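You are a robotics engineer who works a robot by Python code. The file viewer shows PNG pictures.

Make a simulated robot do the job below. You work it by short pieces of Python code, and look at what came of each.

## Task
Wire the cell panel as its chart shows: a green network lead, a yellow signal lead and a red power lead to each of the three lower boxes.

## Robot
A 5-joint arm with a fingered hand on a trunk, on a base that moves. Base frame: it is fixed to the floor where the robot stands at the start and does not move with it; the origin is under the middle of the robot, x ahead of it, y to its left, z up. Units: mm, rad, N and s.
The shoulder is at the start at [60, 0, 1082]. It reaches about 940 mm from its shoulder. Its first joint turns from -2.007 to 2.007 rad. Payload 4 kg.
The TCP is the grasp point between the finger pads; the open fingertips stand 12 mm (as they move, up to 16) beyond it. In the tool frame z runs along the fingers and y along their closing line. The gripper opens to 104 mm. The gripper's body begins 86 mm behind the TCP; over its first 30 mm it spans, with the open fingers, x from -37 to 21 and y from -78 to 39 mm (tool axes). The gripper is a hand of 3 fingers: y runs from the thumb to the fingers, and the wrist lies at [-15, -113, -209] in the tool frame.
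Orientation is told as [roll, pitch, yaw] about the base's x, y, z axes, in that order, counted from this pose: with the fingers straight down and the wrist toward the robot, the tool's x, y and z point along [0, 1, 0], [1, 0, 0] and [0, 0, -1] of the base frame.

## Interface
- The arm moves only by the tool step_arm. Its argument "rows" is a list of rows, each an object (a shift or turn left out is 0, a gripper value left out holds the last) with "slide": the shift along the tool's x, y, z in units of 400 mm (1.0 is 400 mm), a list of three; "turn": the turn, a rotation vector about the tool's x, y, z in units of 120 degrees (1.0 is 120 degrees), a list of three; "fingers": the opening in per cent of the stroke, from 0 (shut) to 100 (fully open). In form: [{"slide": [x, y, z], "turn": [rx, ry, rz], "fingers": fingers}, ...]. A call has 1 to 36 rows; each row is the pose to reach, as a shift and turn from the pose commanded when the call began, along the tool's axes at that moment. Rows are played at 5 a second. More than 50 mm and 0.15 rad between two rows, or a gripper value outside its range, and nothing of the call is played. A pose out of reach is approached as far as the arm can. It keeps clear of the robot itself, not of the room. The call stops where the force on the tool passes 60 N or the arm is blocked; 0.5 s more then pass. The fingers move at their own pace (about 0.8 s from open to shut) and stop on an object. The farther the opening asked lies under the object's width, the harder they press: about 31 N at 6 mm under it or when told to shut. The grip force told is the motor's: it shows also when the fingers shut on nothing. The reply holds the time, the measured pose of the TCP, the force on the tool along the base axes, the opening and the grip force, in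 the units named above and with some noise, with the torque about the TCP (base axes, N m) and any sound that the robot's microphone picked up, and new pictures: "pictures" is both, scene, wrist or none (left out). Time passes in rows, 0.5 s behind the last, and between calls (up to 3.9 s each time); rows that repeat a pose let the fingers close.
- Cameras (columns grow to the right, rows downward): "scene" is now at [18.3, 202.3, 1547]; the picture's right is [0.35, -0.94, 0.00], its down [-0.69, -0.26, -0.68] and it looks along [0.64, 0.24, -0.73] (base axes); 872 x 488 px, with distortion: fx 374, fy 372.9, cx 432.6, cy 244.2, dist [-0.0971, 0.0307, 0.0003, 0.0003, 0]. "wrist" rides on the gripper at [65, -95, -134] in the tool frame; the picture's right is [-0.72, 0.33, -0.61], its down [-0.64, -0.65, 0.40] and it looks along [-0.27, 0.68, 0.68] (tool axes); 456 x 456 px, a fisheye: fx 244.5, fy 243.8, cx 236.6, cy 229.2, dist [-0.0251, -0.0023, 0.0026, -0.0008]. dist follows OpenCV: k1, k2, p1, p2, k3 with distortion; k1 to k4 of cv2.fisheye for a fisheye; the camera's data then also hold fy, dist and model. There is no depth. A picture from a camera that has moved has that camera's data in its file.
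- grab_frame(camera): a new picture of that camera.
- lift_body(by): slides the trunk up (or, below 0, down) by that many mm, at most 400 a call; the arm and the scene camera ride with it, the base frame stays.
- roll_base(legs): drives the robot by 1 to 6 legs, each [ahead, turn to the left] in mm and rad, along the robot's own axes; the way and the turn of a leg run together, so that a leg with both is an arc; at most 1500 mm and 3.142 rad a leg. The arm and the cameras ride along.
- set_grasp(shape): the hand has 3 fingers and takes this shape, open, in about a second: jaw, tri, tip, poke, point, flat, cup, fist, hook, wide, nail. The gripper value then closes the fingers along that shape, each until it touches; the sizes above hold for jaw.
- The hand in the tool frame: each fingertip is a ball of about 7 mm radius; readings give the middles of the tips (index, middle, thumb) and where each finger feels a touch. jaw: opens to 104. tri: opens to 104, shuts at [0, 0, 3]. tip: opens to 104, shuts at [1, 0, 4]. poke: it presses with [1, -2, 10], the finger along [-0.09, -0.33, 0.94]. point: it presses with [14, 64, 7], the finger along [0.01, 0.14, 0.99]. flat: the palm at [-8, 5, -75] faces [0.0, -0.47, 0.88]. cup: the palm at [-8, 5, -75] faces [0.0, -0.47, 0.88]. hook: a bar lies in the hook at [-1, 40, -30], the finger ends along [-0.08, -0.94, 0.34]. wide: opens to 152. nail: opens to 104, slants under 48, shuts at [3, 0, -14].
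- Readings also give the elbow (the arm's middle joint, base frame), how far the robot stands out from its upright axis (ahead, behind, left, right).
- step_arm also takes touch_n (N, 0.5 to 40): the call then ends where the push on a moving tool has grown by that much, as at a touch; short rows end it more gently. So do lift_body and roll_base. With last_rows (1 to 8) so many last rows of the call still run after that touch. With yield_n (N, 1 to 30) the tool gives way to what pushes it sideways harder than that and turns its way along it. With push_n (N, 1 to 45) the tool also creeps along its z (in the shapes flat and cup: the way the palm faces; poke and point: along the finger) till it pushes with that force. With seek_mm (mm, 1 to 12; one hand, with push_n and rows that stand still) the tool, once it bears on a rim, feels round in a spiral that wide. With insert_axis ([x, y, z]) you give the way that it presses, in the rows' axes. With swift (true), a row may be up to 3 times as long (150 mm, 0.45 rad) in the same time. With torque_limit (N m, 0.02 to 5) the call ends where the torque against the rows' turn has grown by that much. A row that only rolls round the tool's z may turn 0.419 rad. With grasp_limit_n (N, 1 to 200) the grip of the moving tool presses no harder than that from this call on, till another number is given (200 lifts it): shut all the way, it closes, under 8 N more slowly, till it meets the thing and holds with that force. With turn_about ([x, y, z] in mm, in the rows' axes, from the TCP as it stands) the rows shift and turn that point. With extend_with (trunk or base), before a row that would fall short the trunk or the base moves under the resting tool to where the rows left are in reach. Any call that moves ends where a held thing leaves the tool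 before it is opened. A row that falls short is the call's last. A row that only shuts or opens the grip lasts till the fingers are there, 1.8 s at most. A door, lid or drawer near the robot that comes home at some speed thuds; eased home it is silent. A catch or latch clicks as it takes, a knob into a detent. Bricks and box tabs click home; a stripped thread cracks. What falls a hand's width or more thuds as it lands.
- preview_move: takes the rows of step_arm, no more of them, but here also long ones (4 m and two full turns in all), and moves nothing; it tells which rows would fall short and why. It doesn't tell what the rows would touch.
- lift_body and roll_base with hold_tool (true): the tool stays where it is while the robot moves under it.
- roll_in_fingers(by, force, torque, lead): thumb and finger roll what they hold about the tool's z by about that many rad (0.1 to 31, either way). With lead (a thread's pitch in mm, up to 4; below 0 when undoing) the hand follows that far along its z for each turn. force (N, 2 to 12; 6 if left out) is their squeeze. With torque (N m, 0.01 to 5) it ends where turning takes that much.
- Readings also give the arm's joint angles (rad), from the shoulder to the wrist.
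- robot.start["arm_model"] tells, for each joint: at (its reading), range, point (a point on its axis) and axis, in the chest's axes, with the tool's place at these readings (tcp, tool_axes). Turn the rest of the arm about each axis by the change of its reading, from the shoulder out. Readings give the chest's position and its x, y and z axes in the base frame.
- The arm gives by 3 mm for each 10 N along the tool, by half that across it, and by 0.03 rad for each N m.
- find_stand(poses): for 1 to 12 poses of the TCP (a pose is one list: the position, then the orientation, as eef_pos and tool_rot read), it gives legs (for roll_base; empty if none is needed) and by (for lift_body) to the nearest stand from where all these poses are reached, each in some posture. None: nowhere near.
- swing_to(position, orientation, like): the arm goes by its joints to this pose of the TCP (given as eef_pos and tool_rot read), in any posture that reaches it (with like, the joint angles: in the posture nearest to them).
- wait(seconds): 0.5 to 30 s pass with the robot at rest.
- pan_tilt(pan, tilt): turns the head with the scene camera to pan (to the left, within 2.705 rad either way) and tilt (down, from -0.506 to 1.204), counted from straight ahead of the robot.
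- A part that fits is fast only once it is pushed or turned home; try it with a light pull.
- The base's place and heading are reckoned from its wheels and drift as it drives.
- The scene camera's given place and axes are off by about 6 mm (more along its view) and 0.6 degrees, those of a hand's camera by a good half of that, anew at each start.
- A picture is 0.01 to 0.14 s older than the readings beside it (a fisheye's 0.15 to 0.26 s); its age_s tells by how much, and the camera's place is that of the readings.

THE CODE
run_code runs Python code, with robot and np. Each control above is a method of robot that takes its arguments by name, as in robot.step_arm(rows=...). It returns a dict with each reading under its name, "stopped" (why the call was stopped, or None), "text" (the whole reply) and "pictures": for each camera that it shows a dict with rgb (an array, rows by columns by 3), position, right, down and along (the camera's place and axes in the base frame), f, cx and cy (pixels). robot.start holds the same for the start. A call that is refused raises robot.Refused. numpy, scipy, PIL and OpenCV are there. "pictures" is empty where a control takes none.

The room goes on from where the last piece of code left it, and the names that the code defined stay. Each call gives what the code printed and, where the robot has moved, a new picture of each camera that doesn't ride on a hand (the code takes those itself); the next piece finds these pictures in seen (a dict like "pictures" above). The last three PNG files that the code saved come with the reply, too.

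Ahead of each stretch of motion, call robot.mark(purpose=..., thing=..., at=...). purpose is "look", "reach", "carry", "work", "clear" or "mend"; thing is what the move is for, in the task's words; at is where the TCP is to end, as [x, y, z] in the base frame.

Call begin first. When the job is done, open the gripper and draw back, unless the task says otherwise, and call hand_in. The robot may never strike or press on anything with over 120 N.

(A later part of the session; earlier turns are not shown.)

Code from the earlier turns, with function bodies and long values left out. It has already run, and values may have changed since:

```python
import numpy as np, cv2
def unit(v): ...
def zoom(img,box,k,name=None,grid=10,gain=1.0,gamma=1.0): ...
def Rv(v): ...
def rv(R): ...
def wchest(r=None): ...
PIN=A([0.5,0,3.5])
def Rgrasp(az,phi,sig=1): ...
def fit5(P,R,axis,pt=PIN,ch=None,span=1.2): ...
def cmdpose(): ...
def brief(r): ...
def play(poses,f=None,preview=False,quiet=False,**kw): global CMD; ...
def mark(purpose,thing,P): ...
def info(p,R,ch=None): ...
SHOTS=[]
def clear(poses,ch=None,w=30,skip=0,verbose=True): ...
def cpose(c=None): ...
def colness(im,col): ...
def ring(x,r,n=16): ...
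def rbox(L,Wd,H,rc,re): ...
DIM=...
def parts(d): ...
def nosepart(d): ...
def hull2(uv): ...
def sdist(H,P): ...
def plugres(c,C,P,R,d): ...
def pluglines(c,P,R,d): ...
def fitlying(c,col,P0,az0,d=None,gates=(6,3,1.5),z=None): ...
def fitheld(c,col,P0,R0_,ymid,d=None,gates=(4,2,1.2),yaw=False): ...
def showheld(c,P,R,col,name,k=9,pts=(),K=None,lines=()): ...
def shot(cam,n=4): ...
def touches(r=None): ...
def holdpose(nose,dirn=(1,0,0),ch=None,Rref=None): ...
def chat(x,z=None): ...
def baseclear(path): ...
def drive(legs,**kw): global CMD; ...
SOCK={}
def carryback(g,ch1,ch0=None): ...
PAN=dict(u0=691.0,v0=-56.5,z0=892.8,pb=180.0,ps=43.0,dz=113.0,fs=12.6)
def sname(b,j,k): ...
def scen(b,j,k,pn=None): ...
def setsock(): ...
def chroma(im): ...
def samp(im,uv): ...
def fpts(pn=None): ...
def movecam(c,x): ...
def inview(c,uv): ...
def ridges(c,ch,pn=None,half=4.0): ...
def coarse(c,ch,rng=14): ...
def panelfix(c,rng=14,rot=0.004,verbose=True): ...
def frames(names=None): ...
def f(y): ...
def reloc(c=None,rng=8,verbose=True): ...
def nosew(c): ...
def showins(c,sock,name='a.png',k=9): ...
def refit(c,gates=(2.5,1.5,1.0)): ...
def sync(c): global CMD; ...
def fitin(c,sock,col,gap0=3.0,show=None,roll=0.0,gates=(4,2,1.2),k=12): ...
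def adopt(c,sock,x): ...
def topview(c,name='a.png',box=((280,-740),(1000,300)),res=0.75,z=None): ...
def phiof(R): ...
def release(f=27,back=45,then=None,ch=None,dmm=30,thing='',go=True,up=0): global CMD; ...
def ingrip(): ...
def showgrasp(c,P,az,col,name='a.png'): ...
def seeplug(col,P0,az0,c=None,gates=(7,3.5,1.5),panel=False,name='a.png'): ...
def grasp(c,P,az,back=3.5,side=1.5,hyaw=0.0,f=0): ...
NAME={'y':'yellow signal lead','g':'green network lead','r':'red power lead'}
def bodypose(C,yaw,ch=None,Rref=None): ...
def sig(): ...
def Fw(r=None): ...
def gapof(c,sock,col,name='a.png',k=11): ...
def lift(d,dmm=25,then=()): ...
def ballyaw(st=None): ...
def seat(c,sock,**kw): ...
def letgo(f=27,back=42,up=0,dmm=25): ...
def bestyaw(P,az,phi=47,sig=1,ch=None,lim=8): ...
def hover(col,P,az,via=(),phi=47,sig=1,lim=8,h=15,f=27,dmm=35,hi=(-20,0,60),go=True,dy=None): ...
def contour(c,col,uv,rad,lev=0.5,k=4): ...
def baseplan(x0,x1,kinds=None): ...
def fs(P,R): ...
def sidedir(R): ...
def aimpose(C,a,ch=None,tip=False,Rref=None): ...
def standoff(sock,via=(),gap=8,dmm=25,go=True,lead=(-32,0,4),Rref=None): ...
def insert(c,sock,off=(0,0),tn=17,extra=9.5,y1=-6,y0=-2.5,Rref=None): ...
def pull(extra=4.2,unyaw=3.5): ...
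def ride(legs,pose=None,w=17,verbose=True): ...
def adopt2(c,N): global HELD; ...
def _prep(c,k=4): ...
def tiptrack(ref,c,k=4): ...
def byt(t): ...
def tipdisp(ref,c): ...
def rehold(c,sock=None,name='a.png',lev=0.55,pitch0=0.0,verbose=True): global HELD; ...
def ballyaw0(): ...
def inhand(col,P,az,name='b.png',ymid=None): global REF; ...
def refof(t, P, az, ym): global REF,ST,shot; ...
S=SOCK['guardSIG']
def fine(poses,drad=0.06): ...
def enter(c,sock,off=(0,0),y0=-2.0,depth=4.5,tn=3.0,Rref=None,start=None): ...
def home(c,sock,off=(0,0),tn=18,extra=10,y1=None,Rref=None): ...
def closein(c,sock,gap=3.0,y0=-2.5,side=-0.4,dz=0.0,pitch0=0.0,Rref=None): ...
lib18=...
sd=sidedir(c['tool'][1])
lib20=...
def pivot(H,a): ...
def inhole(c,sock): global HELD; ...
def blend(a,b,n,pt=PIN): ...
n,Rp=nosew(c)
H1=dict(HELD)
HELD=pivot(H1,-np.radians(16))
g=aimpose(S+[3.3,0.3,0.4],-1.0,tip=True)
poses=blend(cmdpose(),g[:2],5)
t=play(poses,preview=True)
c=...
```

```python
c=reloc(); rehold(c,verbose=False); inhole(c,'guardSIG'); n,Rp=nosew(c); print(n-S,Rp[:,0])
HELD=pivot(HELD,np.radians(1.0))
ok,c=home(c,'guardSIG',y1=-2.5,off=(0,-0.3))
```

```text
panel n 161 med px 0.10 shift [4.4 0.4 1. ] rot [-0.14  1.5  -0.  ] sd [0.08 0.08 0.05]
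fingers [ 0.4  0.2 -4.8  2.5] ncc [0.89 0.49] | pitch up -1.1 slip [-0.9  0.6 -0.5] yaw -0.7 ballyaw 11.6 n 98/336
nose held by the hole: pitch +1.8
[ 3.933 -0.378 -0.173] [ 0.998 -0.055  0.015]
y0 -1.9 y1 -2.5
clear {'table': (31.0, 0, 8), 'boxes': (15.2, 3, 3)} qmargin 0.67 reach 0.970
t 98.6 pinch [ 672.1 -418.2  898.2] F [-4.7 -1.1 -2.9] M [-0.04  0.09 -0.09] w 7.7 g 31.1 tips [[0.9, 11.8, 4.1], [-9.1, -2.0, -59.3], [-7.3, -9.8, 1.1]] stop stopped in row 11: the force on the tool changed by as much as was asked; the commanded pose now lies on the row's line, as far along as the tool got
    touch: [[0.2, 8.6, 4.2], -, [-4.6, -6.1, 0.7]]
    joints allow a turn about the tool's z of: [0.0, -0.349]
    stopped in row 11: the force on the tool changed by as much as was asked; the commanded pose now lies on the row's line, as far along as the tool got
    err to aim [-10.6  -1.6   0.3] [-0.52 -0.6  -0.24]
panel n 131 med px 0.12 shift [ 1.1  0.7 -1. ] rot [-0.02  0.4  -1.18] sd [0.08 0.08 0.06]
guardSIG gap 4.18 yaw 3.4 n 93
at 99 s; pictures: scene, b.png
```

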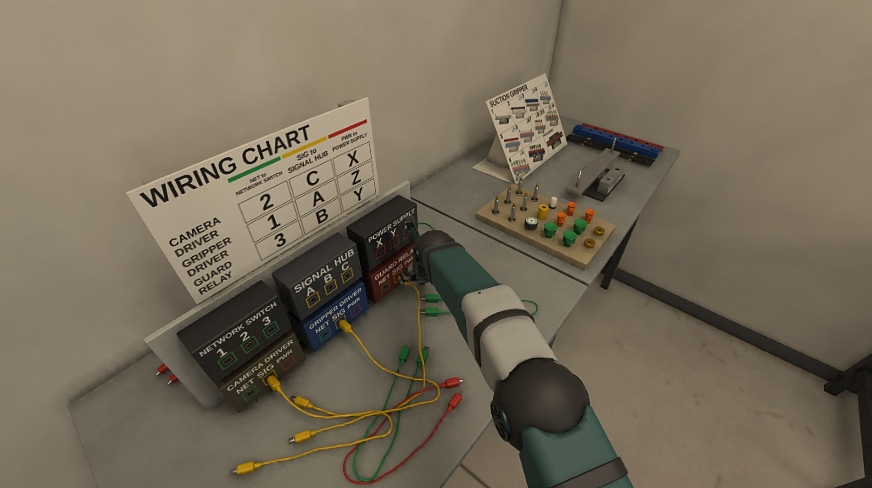

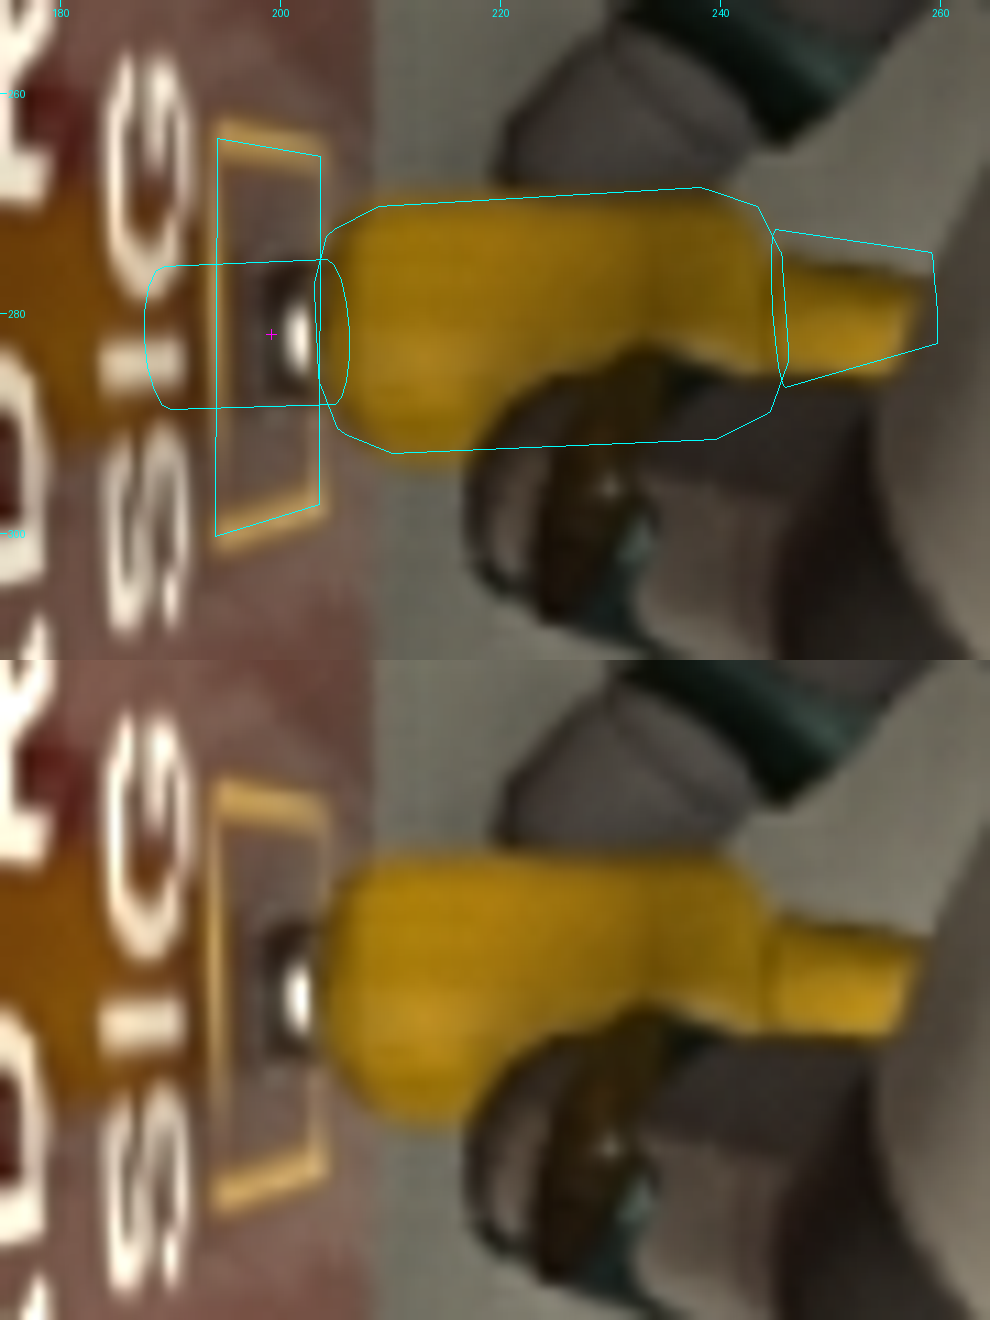

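```python
def straighten(c,sock,dyaw=-5,shift=1.3,dz=0.0,push=10,tn=16,more=-1.5):
    sync(c); p,R=cmdpose(); ax=np.cross([1,0,0],sidedir(R)); P=p+R@PIN; sd=sidedir(R); poses=[]
    arm=unit((p-wchest()[0])*[1,1,0]); give=-arm[1]*arm[0]*2
    steps=[(0,.5,0),(0,1,0)]+[(x,1,min(x/5,1)) for x in np.arange(1.5,push+.1,1.5)]
    for x,t,s in steps:
        Rn=Rv(ax*np.radians(dyaw*t+more*s))@R
        poses.append(fit5(P+[x,.8*s*give,dz*t]+sd*shift*t,Rn,[1,0,0])[:2])
    poses=fine(poses); b,qm,rm=clear(poses[:len(poses)-3],w=17,skip=2); b2=clear(poses,w=17,skip=2,verbose=False)
    assert b2[2]<0.992 and b['boxes'][0]>0
    r=play(poses,touch_n=tn); ok='snap' in r['text'] or 'click' in r['text']
    if ok: pull()
    c=reloc(); gapof(c,sock,HELD['col'],'b.png'); return ok,c
c=reloc(); rehold(c,verbose=False)
ok,c=straighten(c,'guardSIG',dyaw=-5,shift=1.3,dz=-1.2)
```

```text
panel n 131 med px 0.12 shift [1.2 0.  0.2] rot [-0.01  0.41 -0.  ] sd [0.08 0.08 0.06]
fingers [0.5 0.6 4.  2.6] ncc [0.92 0.27] | pitch up -0.9 slip [ 1.1  0.2 -0.1] yaw 0.2 ballyaw -7.4 n 46/315
clear {'table': (31.3, 0, 8), 'boxes': (4.2, 4, 17)} qmargin 0.18 reach 1.006
Traceback (most recent call last):
  File "code66", line 14, in <module>
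    ok,c=straighten(c,'guardSIG',dyaw=-5,shift=1.3,dz=-1.2)
         ~~~~~~~~~~^^^^^^^^^^^^^^^^^^^^^^^^^^^^^^^^^^^^^^^^
  File "code66", line 9, in straighten
    assert b2[2]<0.992 and b['boxes'][0]>0
           ^^^^^^^^^^^^^^^^^^^^^^^^^^^^^^^
AssertionError
at 99 s; pictures: none, as the robot has not moved
```

```python
def Rheld(phi,sig=1):
    return Rgrasp(0,np.radians(phi),sig).T
HELD=dict(col='y',R=Rheld(54),P=PIN+[0,0.5,0]+Rheld(54)[:,0]*3.5)
sync(c); g=aimpose(S+[7.3,0,0],0.0,tip=True); print(np.degrees(g[2]),info(*g[:2]))
print('end',info(*aimpose(S+[21,0,0],-7,tip=True)[:2]))
p,R=cmdpose(); poses=[(p,R)]+blend((p,R),g[:2],4); b,qm,rm=clear(poses,w=25,skip=2); assert rm<0.99
mark('mend',NAME['y'],g[0]); r=play(poses,f=25)
c=reloc(); xg=gapof(c,'guardSIG','y','b.png'); showins(c,'guardSIG')
```

```text
20.719891385235766 q [-1.11  1.03  1.17  0.07  1.51] err 0.000 reach 0.887 margin 0.85
end q [-1.12  1.09  0.99  0.34  1.69] err -0.000 reach 0.926 margin 0.83
clear {'table': (29.2, 3, 8), 'boxes': (12.4, 0, 3)} qmargin 0.65 reach 0.973
t 102.0 pinch [ 670.8 -415.1  894.5] F [ 0.5  0.6 -0.6] M [ 0.01 -0.02 -0.03] w 28.4 g 0.0 tips [[0.5, 20.2, 4.0], [-7.8, -3.1, -47.5], [-1.5, -21.0, 2.9]] stop None
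    joints allow a turn about the tool's z of: [0.349, 0.0]
    err to aim [2.5 0.9 0.4] [ 0.08 -0.56 -0.1 ]
panel n 180 med px 0.08 shift [-2.3 -0.3  0.7] rot [-0.09  0.28 -0.16] sd [0.11 0.09 0.07]
guardSIG gap 4.23 yaw 2.1 n 83
nose - socket [ 7.77 -0.27  1.89] axis [ 1.    -0.004  0.003] roll 20.7
at 102 s; pictures: scene, b.png, a.png
```

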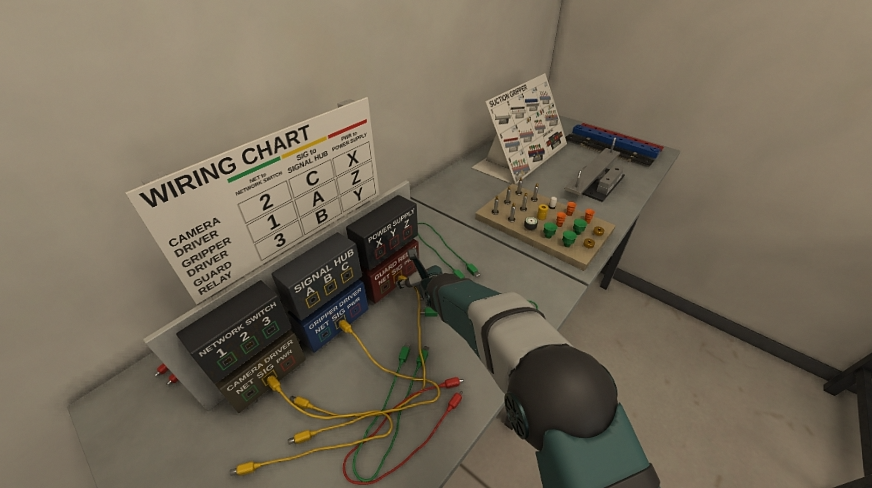

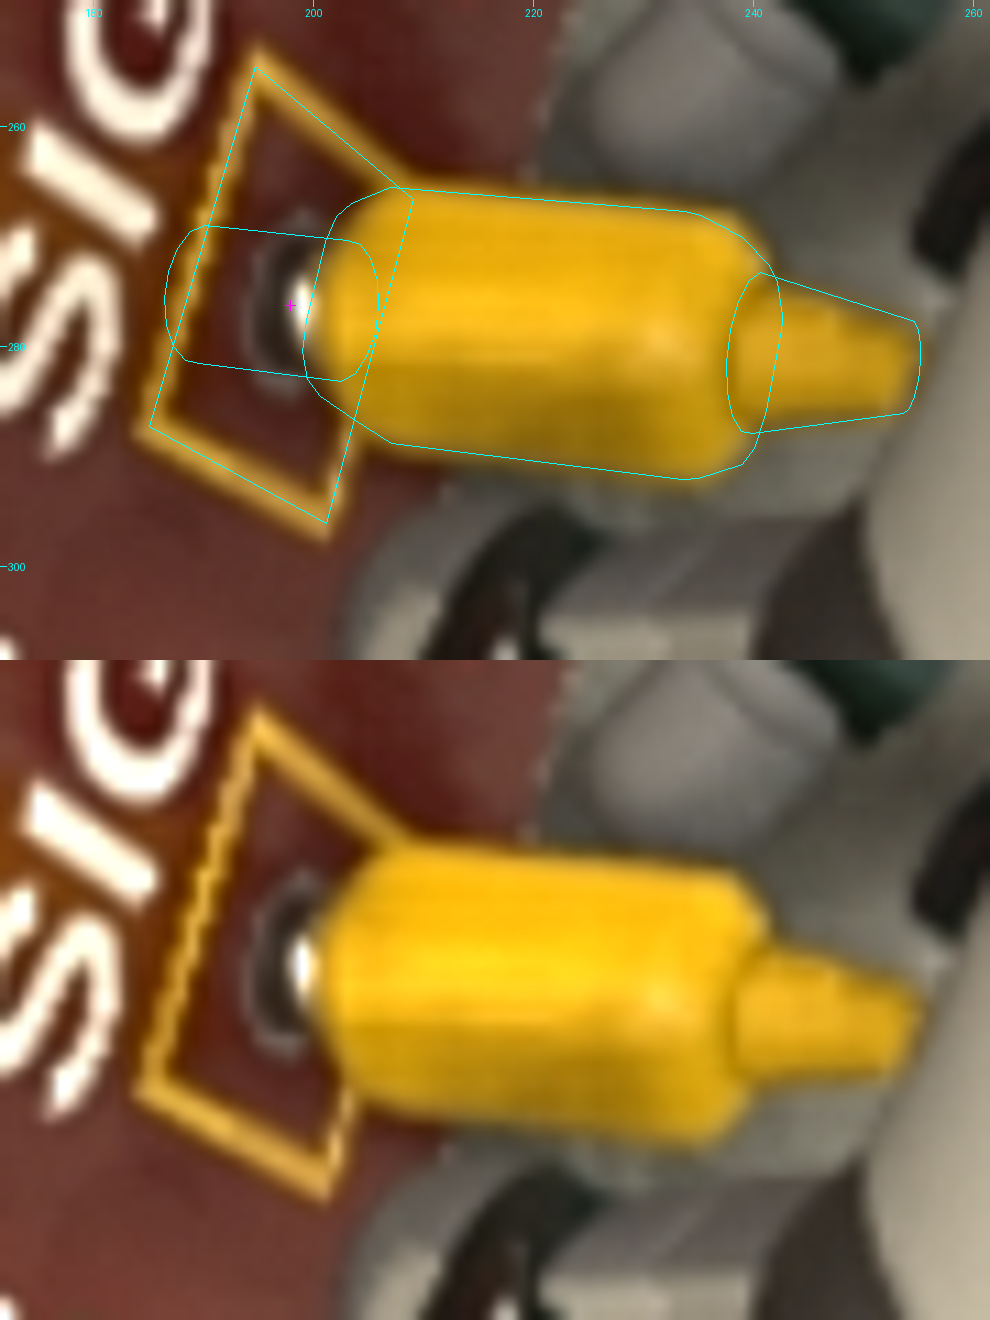

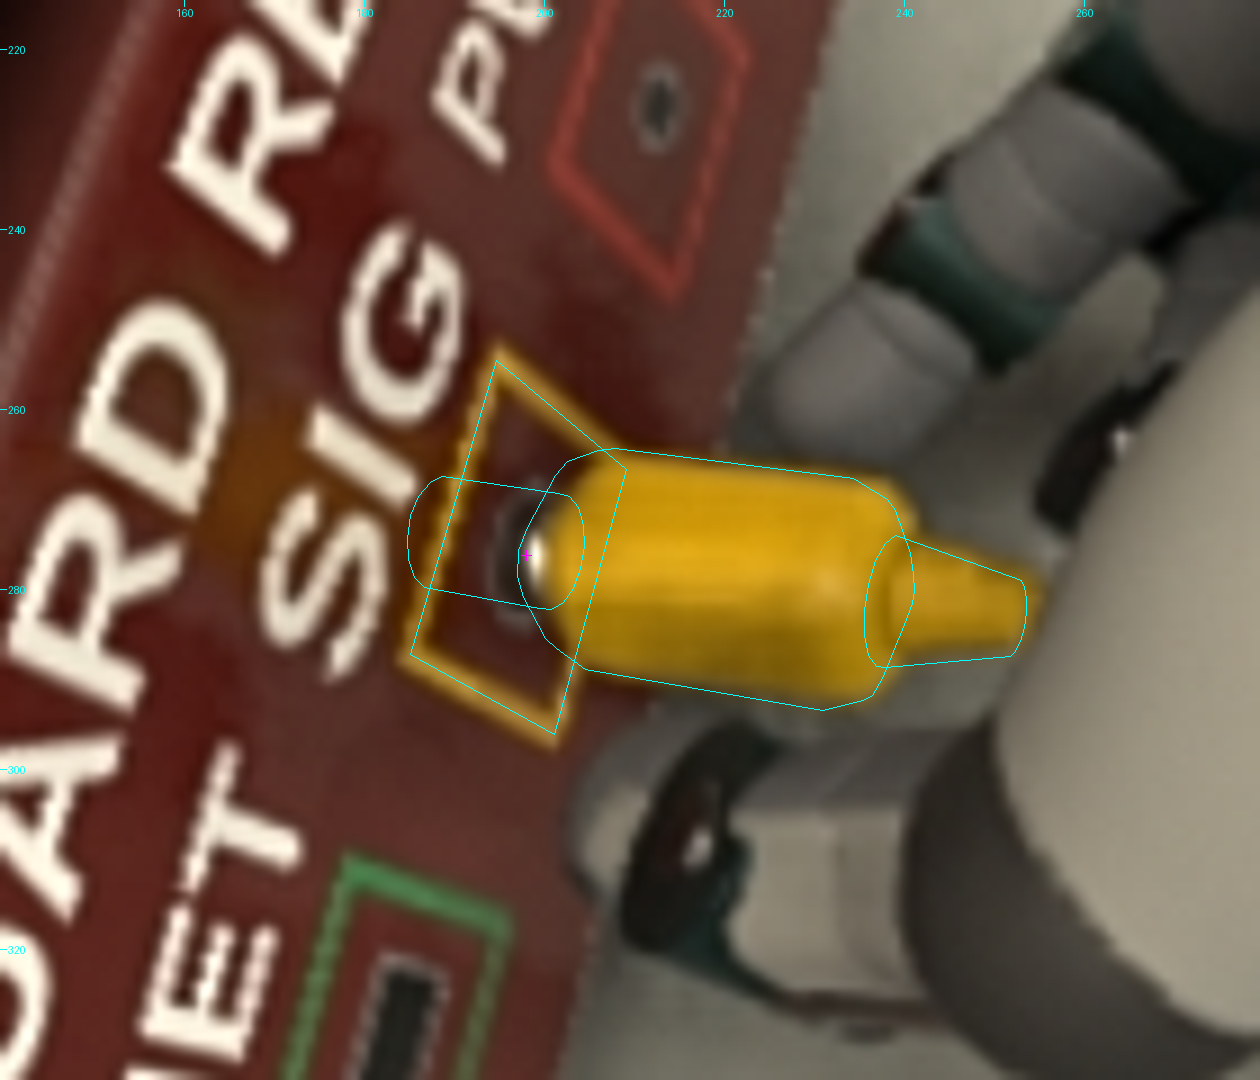

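```python
import inspect, glob
fs=sorted(glob.glob('lib*.py'), key=lambda s:int(s[3:-3]))
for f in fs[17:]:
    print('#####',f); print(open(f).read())
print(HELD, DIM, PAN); brief(ST)
```

```text
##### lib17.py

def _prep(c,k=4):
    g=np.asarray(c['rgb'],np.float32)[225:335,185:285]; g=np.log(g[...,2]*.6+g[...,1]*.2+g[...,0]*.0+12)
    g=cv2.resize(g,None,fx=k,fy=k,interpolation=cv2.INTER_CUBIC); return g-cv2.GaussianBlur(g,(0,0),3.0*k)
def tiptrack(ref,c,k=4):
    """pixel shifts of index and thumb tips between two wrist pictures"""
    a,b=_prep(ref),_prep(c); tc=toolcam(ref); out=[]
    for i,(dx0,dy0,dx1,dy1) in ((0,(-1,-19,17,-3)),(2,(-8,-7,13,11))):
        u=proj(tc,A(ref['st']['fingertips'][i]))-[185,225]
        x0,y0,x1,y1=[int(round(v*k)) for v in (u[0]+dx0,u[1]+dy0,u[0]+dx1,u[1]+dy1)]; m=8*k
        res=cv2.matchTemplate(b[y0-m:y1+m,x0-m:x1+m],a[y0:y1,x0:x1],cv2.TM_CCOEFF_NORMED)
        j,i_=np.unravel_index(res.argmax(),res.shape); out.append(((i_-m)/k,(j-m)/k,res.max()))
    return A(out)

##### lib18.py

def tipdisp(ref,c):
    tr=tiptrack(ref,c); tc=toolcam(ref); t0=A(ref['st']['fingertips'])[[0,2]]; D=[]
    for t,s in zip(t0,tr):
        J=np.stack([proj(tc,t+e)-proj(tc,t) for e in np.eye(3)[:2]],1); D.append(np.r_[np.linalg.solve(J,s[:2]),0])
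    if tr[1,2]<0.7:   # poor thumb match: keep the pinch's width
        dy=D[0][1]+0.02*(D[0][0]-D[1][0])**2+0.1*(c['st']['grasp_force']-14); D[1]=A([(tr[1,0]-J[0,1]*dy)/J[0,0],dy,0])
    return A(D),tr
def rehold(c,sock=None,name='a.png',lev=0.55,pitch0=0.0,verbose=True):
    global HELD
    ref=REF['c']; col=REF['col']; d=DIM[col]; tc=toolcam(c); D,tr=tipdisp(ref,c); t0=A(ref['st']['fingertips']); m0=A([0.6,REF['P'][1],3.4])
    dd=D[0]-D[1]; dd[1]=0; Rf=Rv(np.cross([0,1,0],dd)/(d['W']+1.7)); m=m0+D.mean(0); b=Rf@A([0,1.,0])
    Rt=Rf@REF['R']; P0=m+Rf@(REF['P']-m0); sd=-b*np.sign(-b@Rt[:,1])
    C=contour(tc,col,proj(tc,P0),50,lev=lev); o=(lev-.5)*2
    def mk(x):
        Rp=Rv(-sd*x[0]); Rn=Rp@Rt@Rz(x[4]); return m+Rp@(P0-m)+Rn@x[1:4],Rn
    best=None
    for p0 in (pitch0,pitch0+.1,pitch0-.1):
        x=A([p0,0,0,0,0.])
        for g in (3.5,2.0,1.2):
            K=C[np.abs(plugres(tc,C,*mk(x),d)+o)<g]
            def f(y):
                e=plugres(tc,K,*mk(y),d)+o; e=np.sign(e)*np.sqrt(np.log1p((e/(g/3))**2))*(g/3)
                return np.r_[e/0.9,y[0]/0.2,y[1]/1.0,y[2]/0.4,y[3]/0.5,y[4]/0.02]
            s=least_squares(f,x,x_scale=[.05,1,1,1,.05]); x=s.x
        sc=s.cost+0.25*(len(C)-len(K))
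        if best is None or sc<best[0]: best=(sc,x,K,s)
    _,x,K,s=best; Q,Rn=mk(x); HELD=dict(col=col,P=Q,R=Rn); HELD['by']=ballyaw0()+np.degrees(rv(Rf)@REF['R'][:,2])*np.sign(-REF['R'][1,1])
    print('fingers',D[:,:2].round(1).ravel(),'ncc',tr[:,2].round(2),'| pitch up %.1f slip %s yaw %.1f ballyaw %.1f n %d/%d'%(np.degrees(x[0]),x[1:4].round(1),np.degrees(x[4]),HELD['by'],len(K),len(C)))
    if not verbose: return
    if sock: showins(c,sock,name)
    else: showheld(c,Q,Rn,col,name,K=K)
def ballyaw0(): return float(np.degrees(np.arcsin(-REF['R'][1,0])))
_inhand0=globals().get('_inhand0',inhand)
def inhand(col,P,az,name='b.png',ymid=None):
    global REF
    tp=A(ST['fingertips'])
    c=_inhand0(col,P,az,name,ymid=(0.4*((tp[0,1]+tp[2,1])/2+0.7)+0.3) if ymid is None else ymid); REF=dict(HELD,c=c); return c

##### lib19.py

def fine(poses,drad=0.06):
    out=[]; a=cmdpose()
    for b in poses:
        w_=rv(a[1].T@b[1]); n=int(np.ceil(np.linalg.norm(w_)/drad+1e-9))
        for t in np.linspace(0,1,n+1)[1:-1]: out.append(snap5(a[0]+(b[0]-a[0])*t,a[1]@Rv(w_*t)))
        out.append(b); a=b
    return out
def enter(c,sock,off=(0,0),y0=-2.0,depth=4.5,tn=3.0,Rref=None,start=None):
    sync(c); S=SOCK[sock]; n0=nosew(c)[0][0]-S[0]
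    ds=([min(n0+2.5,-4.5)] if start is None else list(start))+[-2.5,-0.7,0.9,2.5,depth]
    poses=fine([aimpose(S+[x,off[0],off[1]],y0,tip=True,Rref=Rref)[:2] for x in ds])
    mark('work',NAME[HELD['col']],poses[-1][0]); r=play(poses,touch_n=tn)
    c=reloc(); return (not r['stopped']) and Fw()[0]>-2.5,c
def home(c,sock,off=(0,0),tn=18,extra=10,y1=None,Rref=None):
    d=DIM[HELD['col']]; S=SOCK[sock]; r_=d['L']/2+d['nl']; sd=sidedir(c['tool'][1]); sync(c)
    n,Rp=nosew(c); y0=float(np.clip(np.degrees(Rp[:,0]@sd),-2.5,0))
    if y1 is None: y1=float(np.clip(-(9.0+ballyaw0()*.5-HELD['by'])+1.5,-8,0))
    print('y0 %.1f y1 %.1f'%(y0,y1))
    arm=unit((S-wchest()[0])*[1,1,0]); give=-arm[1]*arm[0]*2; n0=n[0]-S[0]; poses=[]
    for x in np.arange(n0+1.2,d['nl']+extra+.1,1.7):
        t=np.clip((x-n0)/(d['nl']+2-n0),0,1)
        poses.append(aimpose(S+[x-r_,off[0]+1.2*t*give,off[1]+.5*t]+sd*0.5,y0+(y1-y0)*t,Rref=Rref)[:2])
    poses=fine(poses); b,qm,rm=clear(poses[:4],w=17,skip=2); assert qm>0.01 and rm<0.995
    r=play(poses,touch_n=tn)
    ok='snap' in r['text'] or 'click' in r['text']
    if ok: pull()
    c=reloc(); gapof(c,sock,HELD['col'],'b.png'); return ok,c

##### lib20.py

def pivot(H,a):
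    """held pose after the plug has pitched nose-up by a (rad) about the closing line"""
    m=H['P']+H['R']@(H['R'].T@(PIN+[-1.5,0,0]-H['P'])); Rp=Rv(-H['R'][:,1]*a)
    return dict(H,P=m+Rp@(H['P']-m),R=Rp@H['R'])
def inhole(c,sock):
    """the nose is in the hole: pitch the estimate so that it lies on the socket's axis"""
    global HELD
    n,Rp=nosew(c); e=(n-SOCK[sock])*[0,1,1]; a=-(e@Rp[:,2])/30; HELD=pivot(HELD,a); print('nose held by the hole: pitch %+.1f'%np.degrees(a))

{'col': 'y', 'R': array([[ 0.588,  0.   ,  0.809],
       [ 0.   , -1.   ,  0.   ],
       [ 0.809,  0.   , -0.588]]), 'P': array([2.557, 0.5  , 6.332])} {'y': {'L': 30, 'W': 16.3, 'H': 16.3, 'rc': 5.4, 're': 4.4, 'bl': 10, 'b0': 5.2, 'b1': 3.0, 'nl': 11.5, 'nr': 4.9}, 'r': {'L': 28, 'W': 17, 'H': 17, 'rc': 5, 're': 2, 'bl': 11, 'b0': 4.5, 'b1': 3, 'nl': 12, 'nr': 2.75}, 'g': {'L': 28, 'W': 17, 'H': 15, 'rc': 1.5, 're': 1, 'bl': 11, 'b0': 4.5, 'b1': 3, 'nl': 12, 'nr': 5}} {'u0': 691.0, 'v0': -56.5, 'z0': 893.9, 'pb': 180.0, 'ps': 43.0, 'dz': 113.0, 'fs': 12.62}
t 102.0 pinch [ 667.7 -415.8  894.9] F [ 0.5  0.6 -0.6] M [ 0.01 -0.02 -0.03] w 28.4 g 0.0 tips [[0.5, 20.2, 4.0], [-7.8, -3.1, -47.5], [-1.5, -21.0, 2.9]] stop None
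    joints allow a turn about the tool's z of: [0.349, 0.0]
at 102 s; pictures: none, as the robot has not moved
```

```python
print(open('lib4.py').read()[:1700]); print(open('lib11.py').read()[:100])
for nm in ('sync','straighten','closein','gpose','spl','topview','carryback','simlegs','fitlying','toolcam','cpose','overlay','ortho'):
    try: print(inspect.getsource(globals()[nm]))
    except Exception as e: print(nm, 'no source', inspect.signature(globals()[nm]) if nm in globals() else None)
c=reloc(); showins(c,'guardSIG','a.png')
s=shot('scene'); zoom(s,(0,0,872,488),2,'b.png',grid=50)
zoom(c,(0,0,456,456),2,'c.png',grid=50,gain=1.3)
```

```text
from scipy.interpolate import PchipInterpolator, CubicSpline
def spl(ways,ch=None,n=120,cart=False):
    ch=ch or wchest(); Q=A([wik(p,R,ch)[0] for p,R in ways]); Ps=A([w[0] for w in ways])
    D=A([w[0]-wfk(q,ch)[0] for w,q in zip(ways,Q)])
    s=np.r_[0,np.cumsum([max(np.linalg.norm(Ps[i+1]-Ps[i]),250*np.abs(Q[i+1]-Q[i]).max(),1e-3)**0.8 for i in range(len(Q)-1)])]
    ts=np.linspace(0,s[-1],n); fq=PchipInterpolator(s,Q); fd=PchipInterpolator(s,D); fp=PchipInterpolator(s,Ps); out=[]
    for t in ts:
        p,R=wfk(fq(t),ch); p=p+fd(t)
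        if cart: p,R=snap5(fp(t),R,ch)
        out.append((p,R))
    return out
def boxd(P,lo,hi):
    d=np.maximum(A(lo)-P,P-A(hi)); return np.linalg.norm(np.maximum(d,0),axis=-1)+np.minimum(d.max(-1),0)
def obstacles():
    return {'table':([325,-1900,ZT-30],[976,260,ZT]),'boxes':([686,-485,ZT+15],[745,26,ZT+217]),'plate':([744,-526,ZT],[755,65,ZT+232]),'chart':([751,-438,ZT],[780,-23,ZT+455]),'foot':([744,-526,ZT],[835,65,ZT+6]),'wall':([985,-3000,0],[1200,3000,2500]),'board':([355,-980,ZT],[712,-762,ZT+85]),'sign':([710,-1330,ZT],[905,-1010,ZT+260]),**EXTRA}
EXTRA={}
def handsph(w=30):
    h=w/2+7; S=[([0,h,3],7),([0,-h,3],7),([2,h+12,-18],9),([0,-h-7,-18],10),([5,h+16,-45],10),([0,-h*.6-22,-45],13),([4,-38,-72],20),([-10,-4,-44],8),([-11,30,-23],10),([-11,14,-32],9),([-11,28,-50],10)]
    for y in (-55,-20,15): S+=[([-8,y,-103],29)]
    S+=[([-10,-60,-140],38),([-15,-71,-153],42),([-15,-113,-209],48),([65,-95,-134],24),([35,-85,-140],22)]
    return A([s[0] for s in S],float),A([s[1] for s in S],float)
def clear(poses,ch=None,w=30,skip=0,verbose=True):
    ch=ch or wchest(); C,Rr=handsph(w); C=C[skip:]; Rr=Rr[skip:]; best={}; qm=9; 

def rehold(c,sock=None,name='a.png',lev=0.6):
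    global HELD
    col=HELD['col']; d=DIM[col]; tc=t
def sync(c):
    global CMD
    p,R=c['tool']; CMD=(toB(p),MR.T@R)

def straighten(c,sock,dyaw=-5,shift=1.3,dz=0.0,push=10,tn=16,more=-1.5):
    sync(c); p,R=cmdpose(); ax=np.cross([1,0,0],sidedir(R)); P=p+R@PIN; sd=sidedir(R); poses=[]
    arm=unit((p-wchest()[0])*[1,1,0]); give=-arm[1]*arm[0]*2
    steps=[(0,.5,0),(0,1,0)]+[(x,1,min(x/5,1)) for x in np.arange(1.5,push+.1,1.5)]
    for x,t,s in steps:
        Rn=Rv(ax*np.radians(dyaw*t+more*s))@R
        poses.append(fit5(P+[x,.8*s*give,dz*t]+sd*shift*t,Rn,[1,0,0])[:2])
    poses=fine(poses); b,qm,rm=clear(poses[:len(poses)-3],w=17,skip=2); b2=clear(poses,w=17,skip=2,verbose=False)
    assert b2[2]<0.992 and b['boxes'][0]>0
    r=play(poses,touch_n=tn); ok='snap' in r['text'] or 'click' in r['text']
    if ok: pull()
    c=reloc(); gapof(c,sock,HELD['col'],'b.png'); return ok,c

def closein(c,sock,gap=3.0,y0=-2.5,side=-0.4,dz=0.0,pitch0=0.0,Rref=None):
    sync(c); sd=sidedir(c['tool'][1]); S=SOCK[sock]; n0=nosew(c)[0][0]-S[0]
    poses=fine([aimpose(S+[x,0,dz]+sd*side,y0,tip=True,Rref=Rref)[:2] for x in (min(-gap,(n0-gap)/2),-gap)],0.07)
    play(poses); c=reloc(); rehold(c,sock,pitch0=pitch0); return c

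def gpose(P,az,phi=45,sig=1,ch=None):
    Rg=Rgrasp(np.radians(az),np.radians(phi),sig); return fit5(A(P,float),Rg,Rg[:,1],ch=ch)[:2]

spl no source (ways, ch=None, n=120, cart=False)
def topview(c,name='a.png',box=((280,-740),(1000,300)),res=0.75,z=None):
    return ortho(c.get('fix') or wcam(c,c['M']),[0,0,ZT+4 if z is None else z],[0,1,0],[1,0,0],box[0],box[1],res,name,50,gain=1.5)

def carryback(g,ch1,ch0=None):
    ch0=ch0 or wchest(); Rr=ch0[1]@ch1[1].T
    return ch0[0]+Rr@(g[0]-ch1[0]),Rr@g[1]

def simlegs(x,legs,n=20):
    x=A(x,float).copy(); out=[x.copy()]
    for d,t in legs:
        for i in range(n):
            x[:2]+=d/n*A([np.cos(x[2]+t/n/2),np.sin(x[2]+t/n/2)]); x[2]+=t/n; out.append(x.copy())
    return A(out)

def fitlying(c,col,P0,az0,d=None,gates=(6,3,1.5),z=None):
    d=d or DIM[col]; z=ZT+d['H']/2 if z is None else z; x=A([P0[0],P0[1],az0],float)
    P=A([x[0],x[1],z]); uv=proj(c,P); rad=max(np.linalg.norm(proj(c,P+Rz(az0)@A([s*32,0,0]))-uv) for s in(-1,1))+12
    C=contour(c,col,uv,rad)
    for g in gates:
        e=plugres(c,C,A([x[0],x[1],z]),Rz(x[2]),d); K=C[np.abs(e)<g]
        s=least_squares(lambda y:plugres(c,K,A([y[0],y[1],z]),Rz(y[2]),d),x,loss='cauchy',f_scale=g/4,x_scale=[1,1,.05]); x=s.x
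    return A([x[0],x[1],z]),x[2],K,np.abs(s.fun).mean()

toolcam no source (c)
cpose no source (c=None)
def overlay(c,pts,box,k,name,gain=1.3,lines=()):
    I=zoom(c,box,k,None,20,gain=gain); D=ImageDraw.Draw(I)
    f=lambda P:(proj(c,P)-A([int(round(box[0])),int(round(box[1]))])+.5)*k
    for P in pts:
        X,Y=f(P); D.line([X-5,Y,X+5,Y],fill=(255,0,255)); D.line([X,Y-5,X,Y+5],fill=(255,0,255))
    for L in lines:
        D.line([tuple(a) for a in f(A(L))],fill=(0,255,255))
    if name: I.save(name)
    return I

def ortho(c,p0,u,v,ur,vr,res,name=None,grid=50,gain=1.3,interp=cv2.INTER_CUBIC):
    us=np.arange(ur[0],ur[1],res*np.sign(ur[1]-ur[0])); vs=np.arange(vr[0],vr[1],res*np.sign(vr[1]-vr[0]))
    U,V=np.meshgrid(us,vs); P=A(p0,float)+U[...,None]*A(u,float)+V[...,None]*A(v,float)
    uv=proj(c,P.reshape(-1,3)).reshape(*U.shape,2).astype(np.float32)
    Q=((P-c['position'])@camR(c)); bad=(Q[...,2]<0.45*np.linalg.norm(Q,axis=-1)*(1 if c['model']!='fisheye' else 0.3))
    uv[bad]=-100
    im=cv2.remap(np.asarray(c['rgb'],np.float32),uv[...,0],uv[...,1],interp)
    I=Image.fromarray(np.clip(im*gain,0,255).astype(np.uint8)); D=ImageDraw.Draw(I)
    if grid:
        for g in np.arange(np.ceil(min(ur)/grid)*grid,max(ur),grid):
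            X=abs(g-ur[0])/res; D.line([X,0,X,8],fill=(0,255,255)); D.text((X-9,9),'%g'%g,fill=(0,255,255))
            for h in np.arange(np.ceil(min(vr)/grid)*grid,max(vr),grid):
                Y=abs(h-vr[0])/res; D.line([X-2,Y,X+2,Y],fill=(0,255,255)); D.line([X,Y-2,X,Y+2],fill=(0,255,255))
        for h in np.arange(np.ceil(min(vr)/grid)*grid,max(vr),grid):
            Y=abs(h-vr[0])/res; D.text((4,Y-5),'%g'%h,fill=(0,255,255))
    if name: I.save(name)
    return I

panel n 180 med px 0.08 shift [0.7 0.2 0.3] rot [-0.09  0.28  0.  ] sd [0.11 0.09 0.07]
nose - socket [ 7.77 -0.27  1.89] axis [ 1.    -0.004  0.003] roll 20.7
at 102 s; pictures: a.png, b.png, c.png
```

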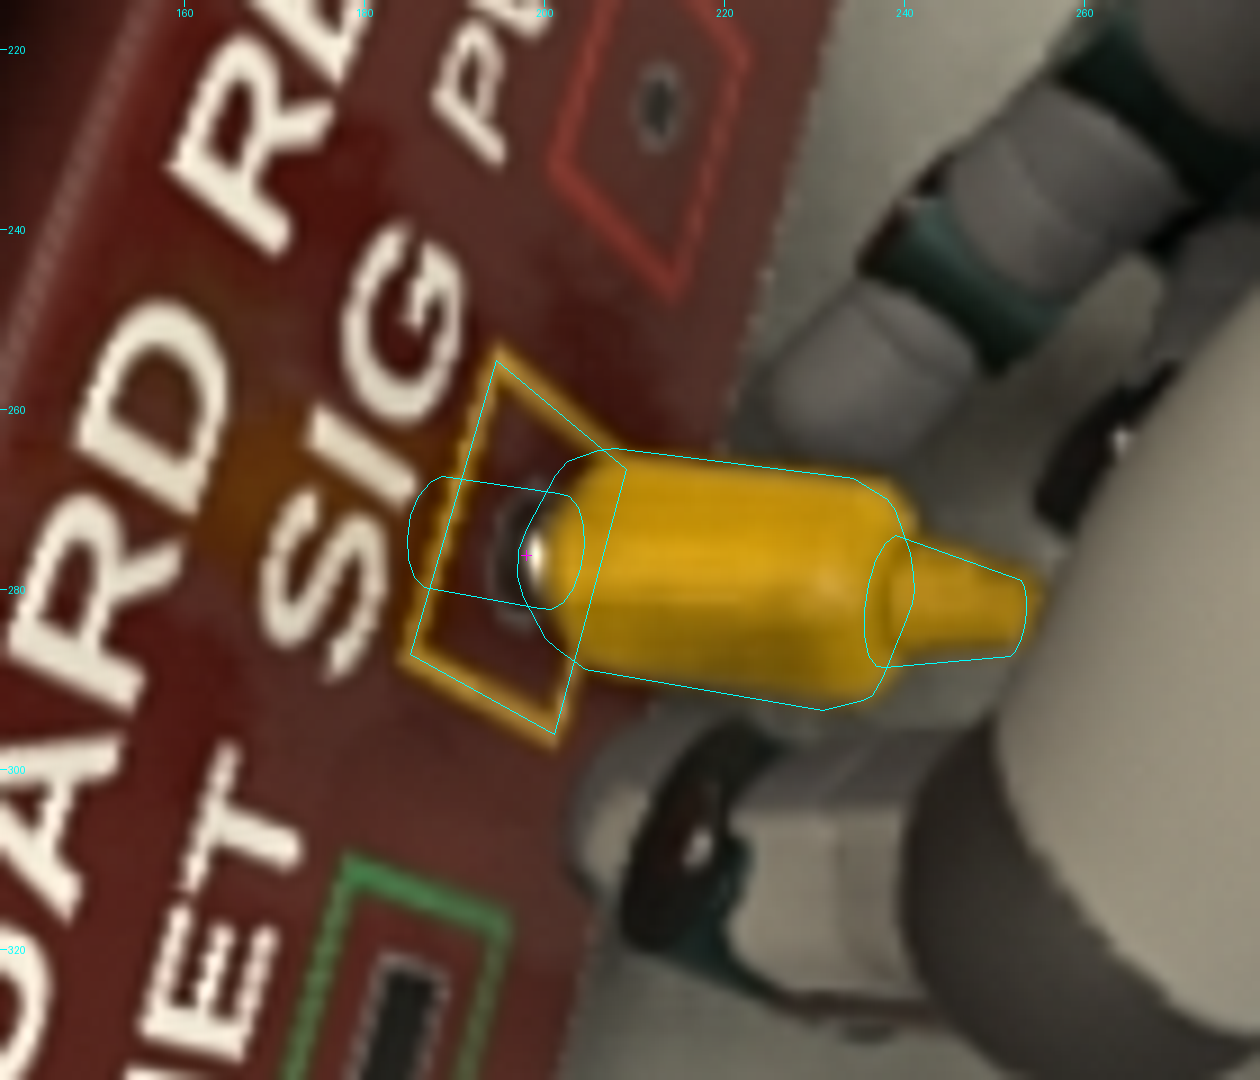

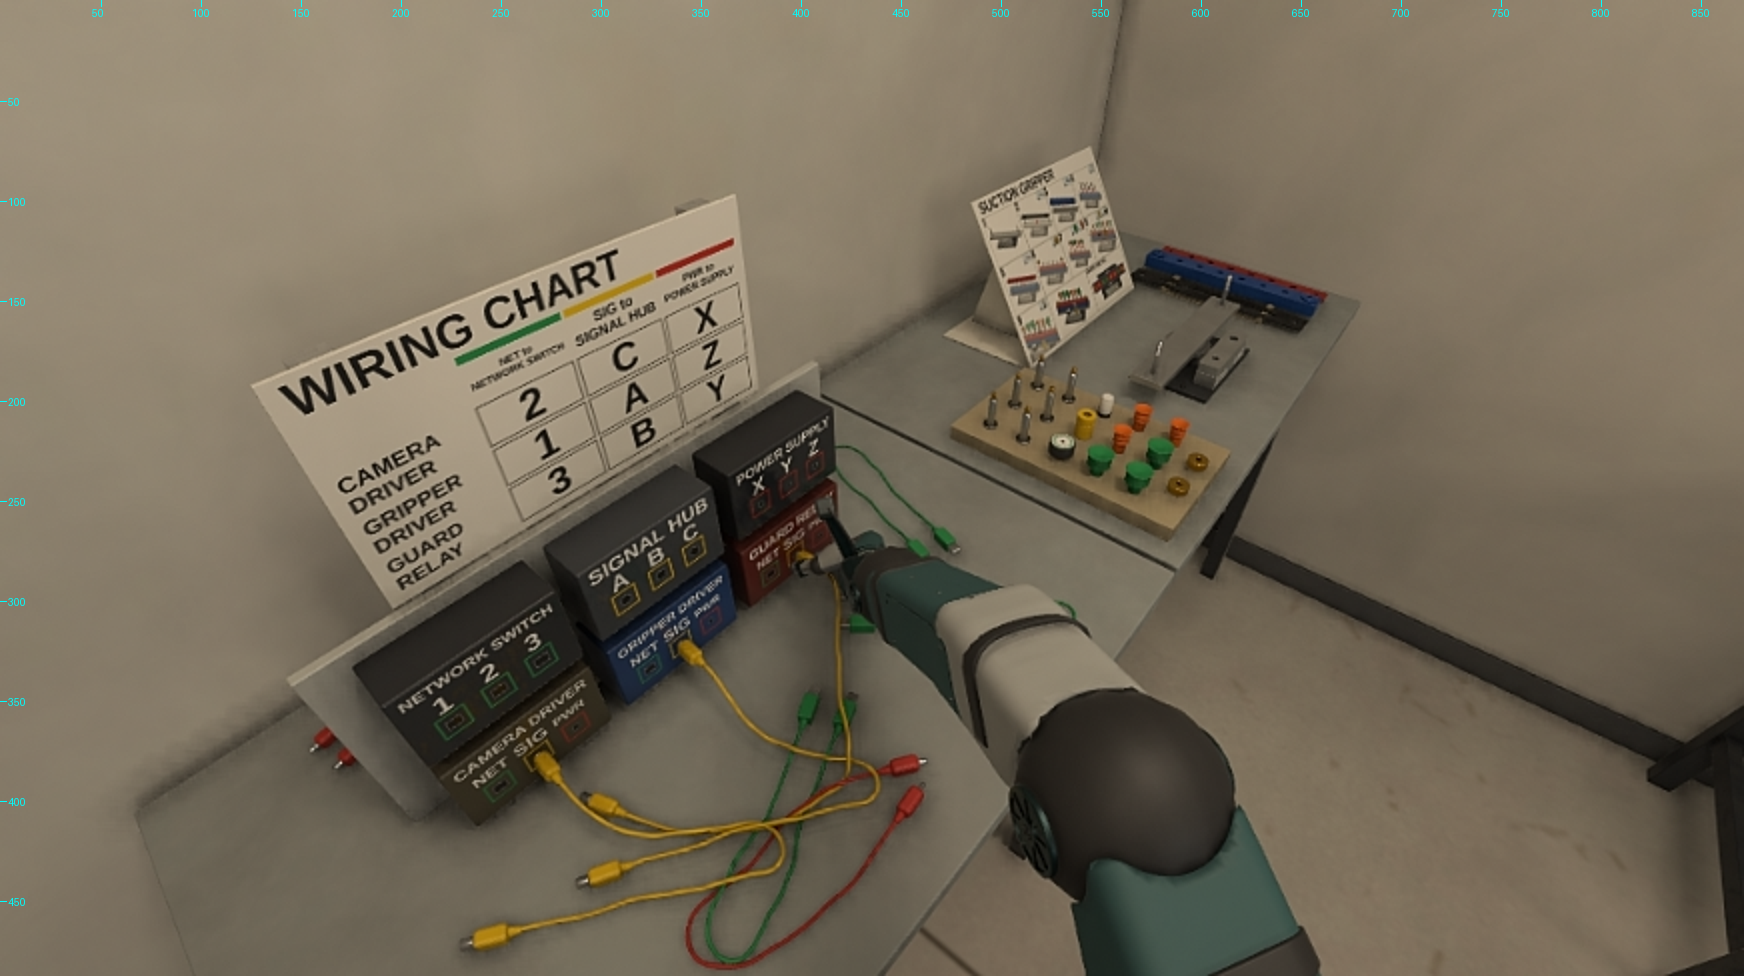

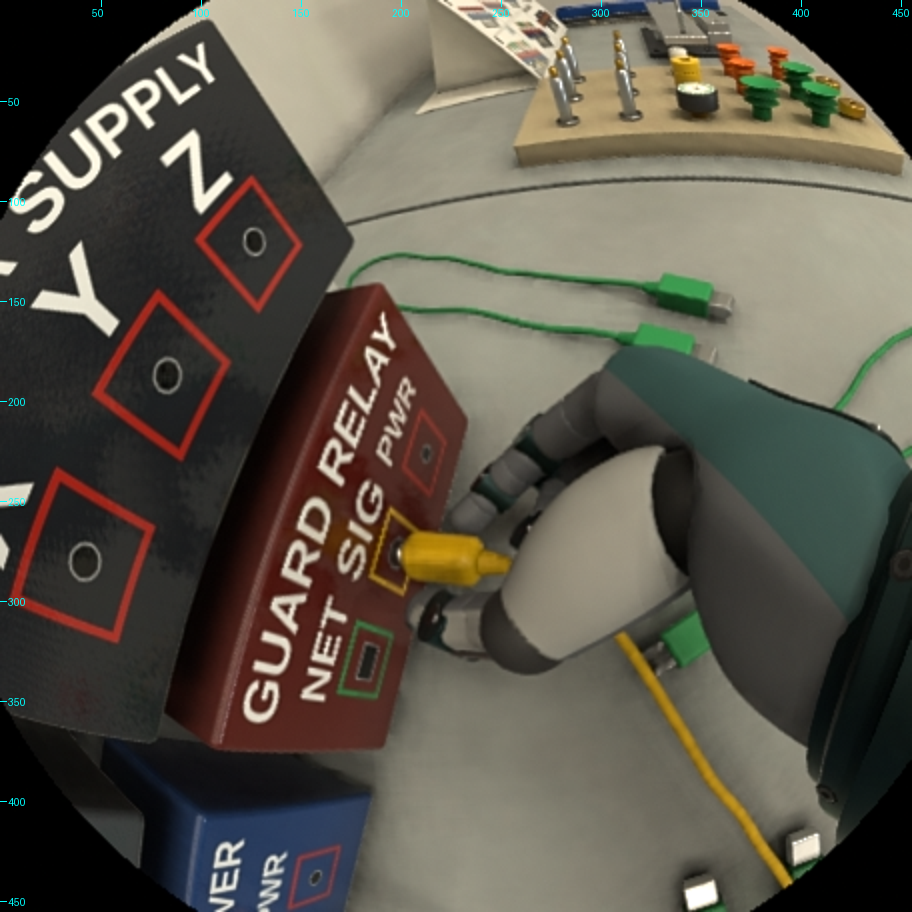

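```python
S=SOCK['guardSIG']; sync(c)
g=aimpose(S+[7.3,0,-0.2],0,tip=True)
mark('mend',NAME['y'],g[0])
r=play([g[:2],g[:2],g[:2]],f=[25,0,0])
c=reloc(); showins(c,'guardSIG','a.png'); gapof(c,'guardSIG','y','b.png')
```

```text
t 104.1 pinch [ 667.2 -415.2  892.3] F [1.2 2.1 0.3] M [-0.03  0.02  0.  ] w 9.1 g 30.7 tips [[-0.1, 14.0, 4.1], [-8.5, -3.5, -54.0], [0.8, -9.8, 3.0]] stop None
    mean force: [0.13, 1.29, -0.09]
    touch: [[0.5, 10.0, 4.9], -, [0.3, -6.1, 3.2]]
    joints allow a turn about the tool's z of: [0.175, 0.0]
    err to aim [-1.1  0.9 -1.6] [ 0.11 -0.56 -0.26]
panel n 179 med px 0.07 shift [ 3.3 -0.1  1.7] rot [-0.01  0.24  0.16] sd [0.11 0.09 0.07]
nose - socket [ 8.4   1.26 -0.92] axis [ 1.    -0.003  0.003] roll 20.7
guardSIG gap 4.83 yaw 1.6 n 68
at 104 s; pictures: scene, a.png, b.png
```

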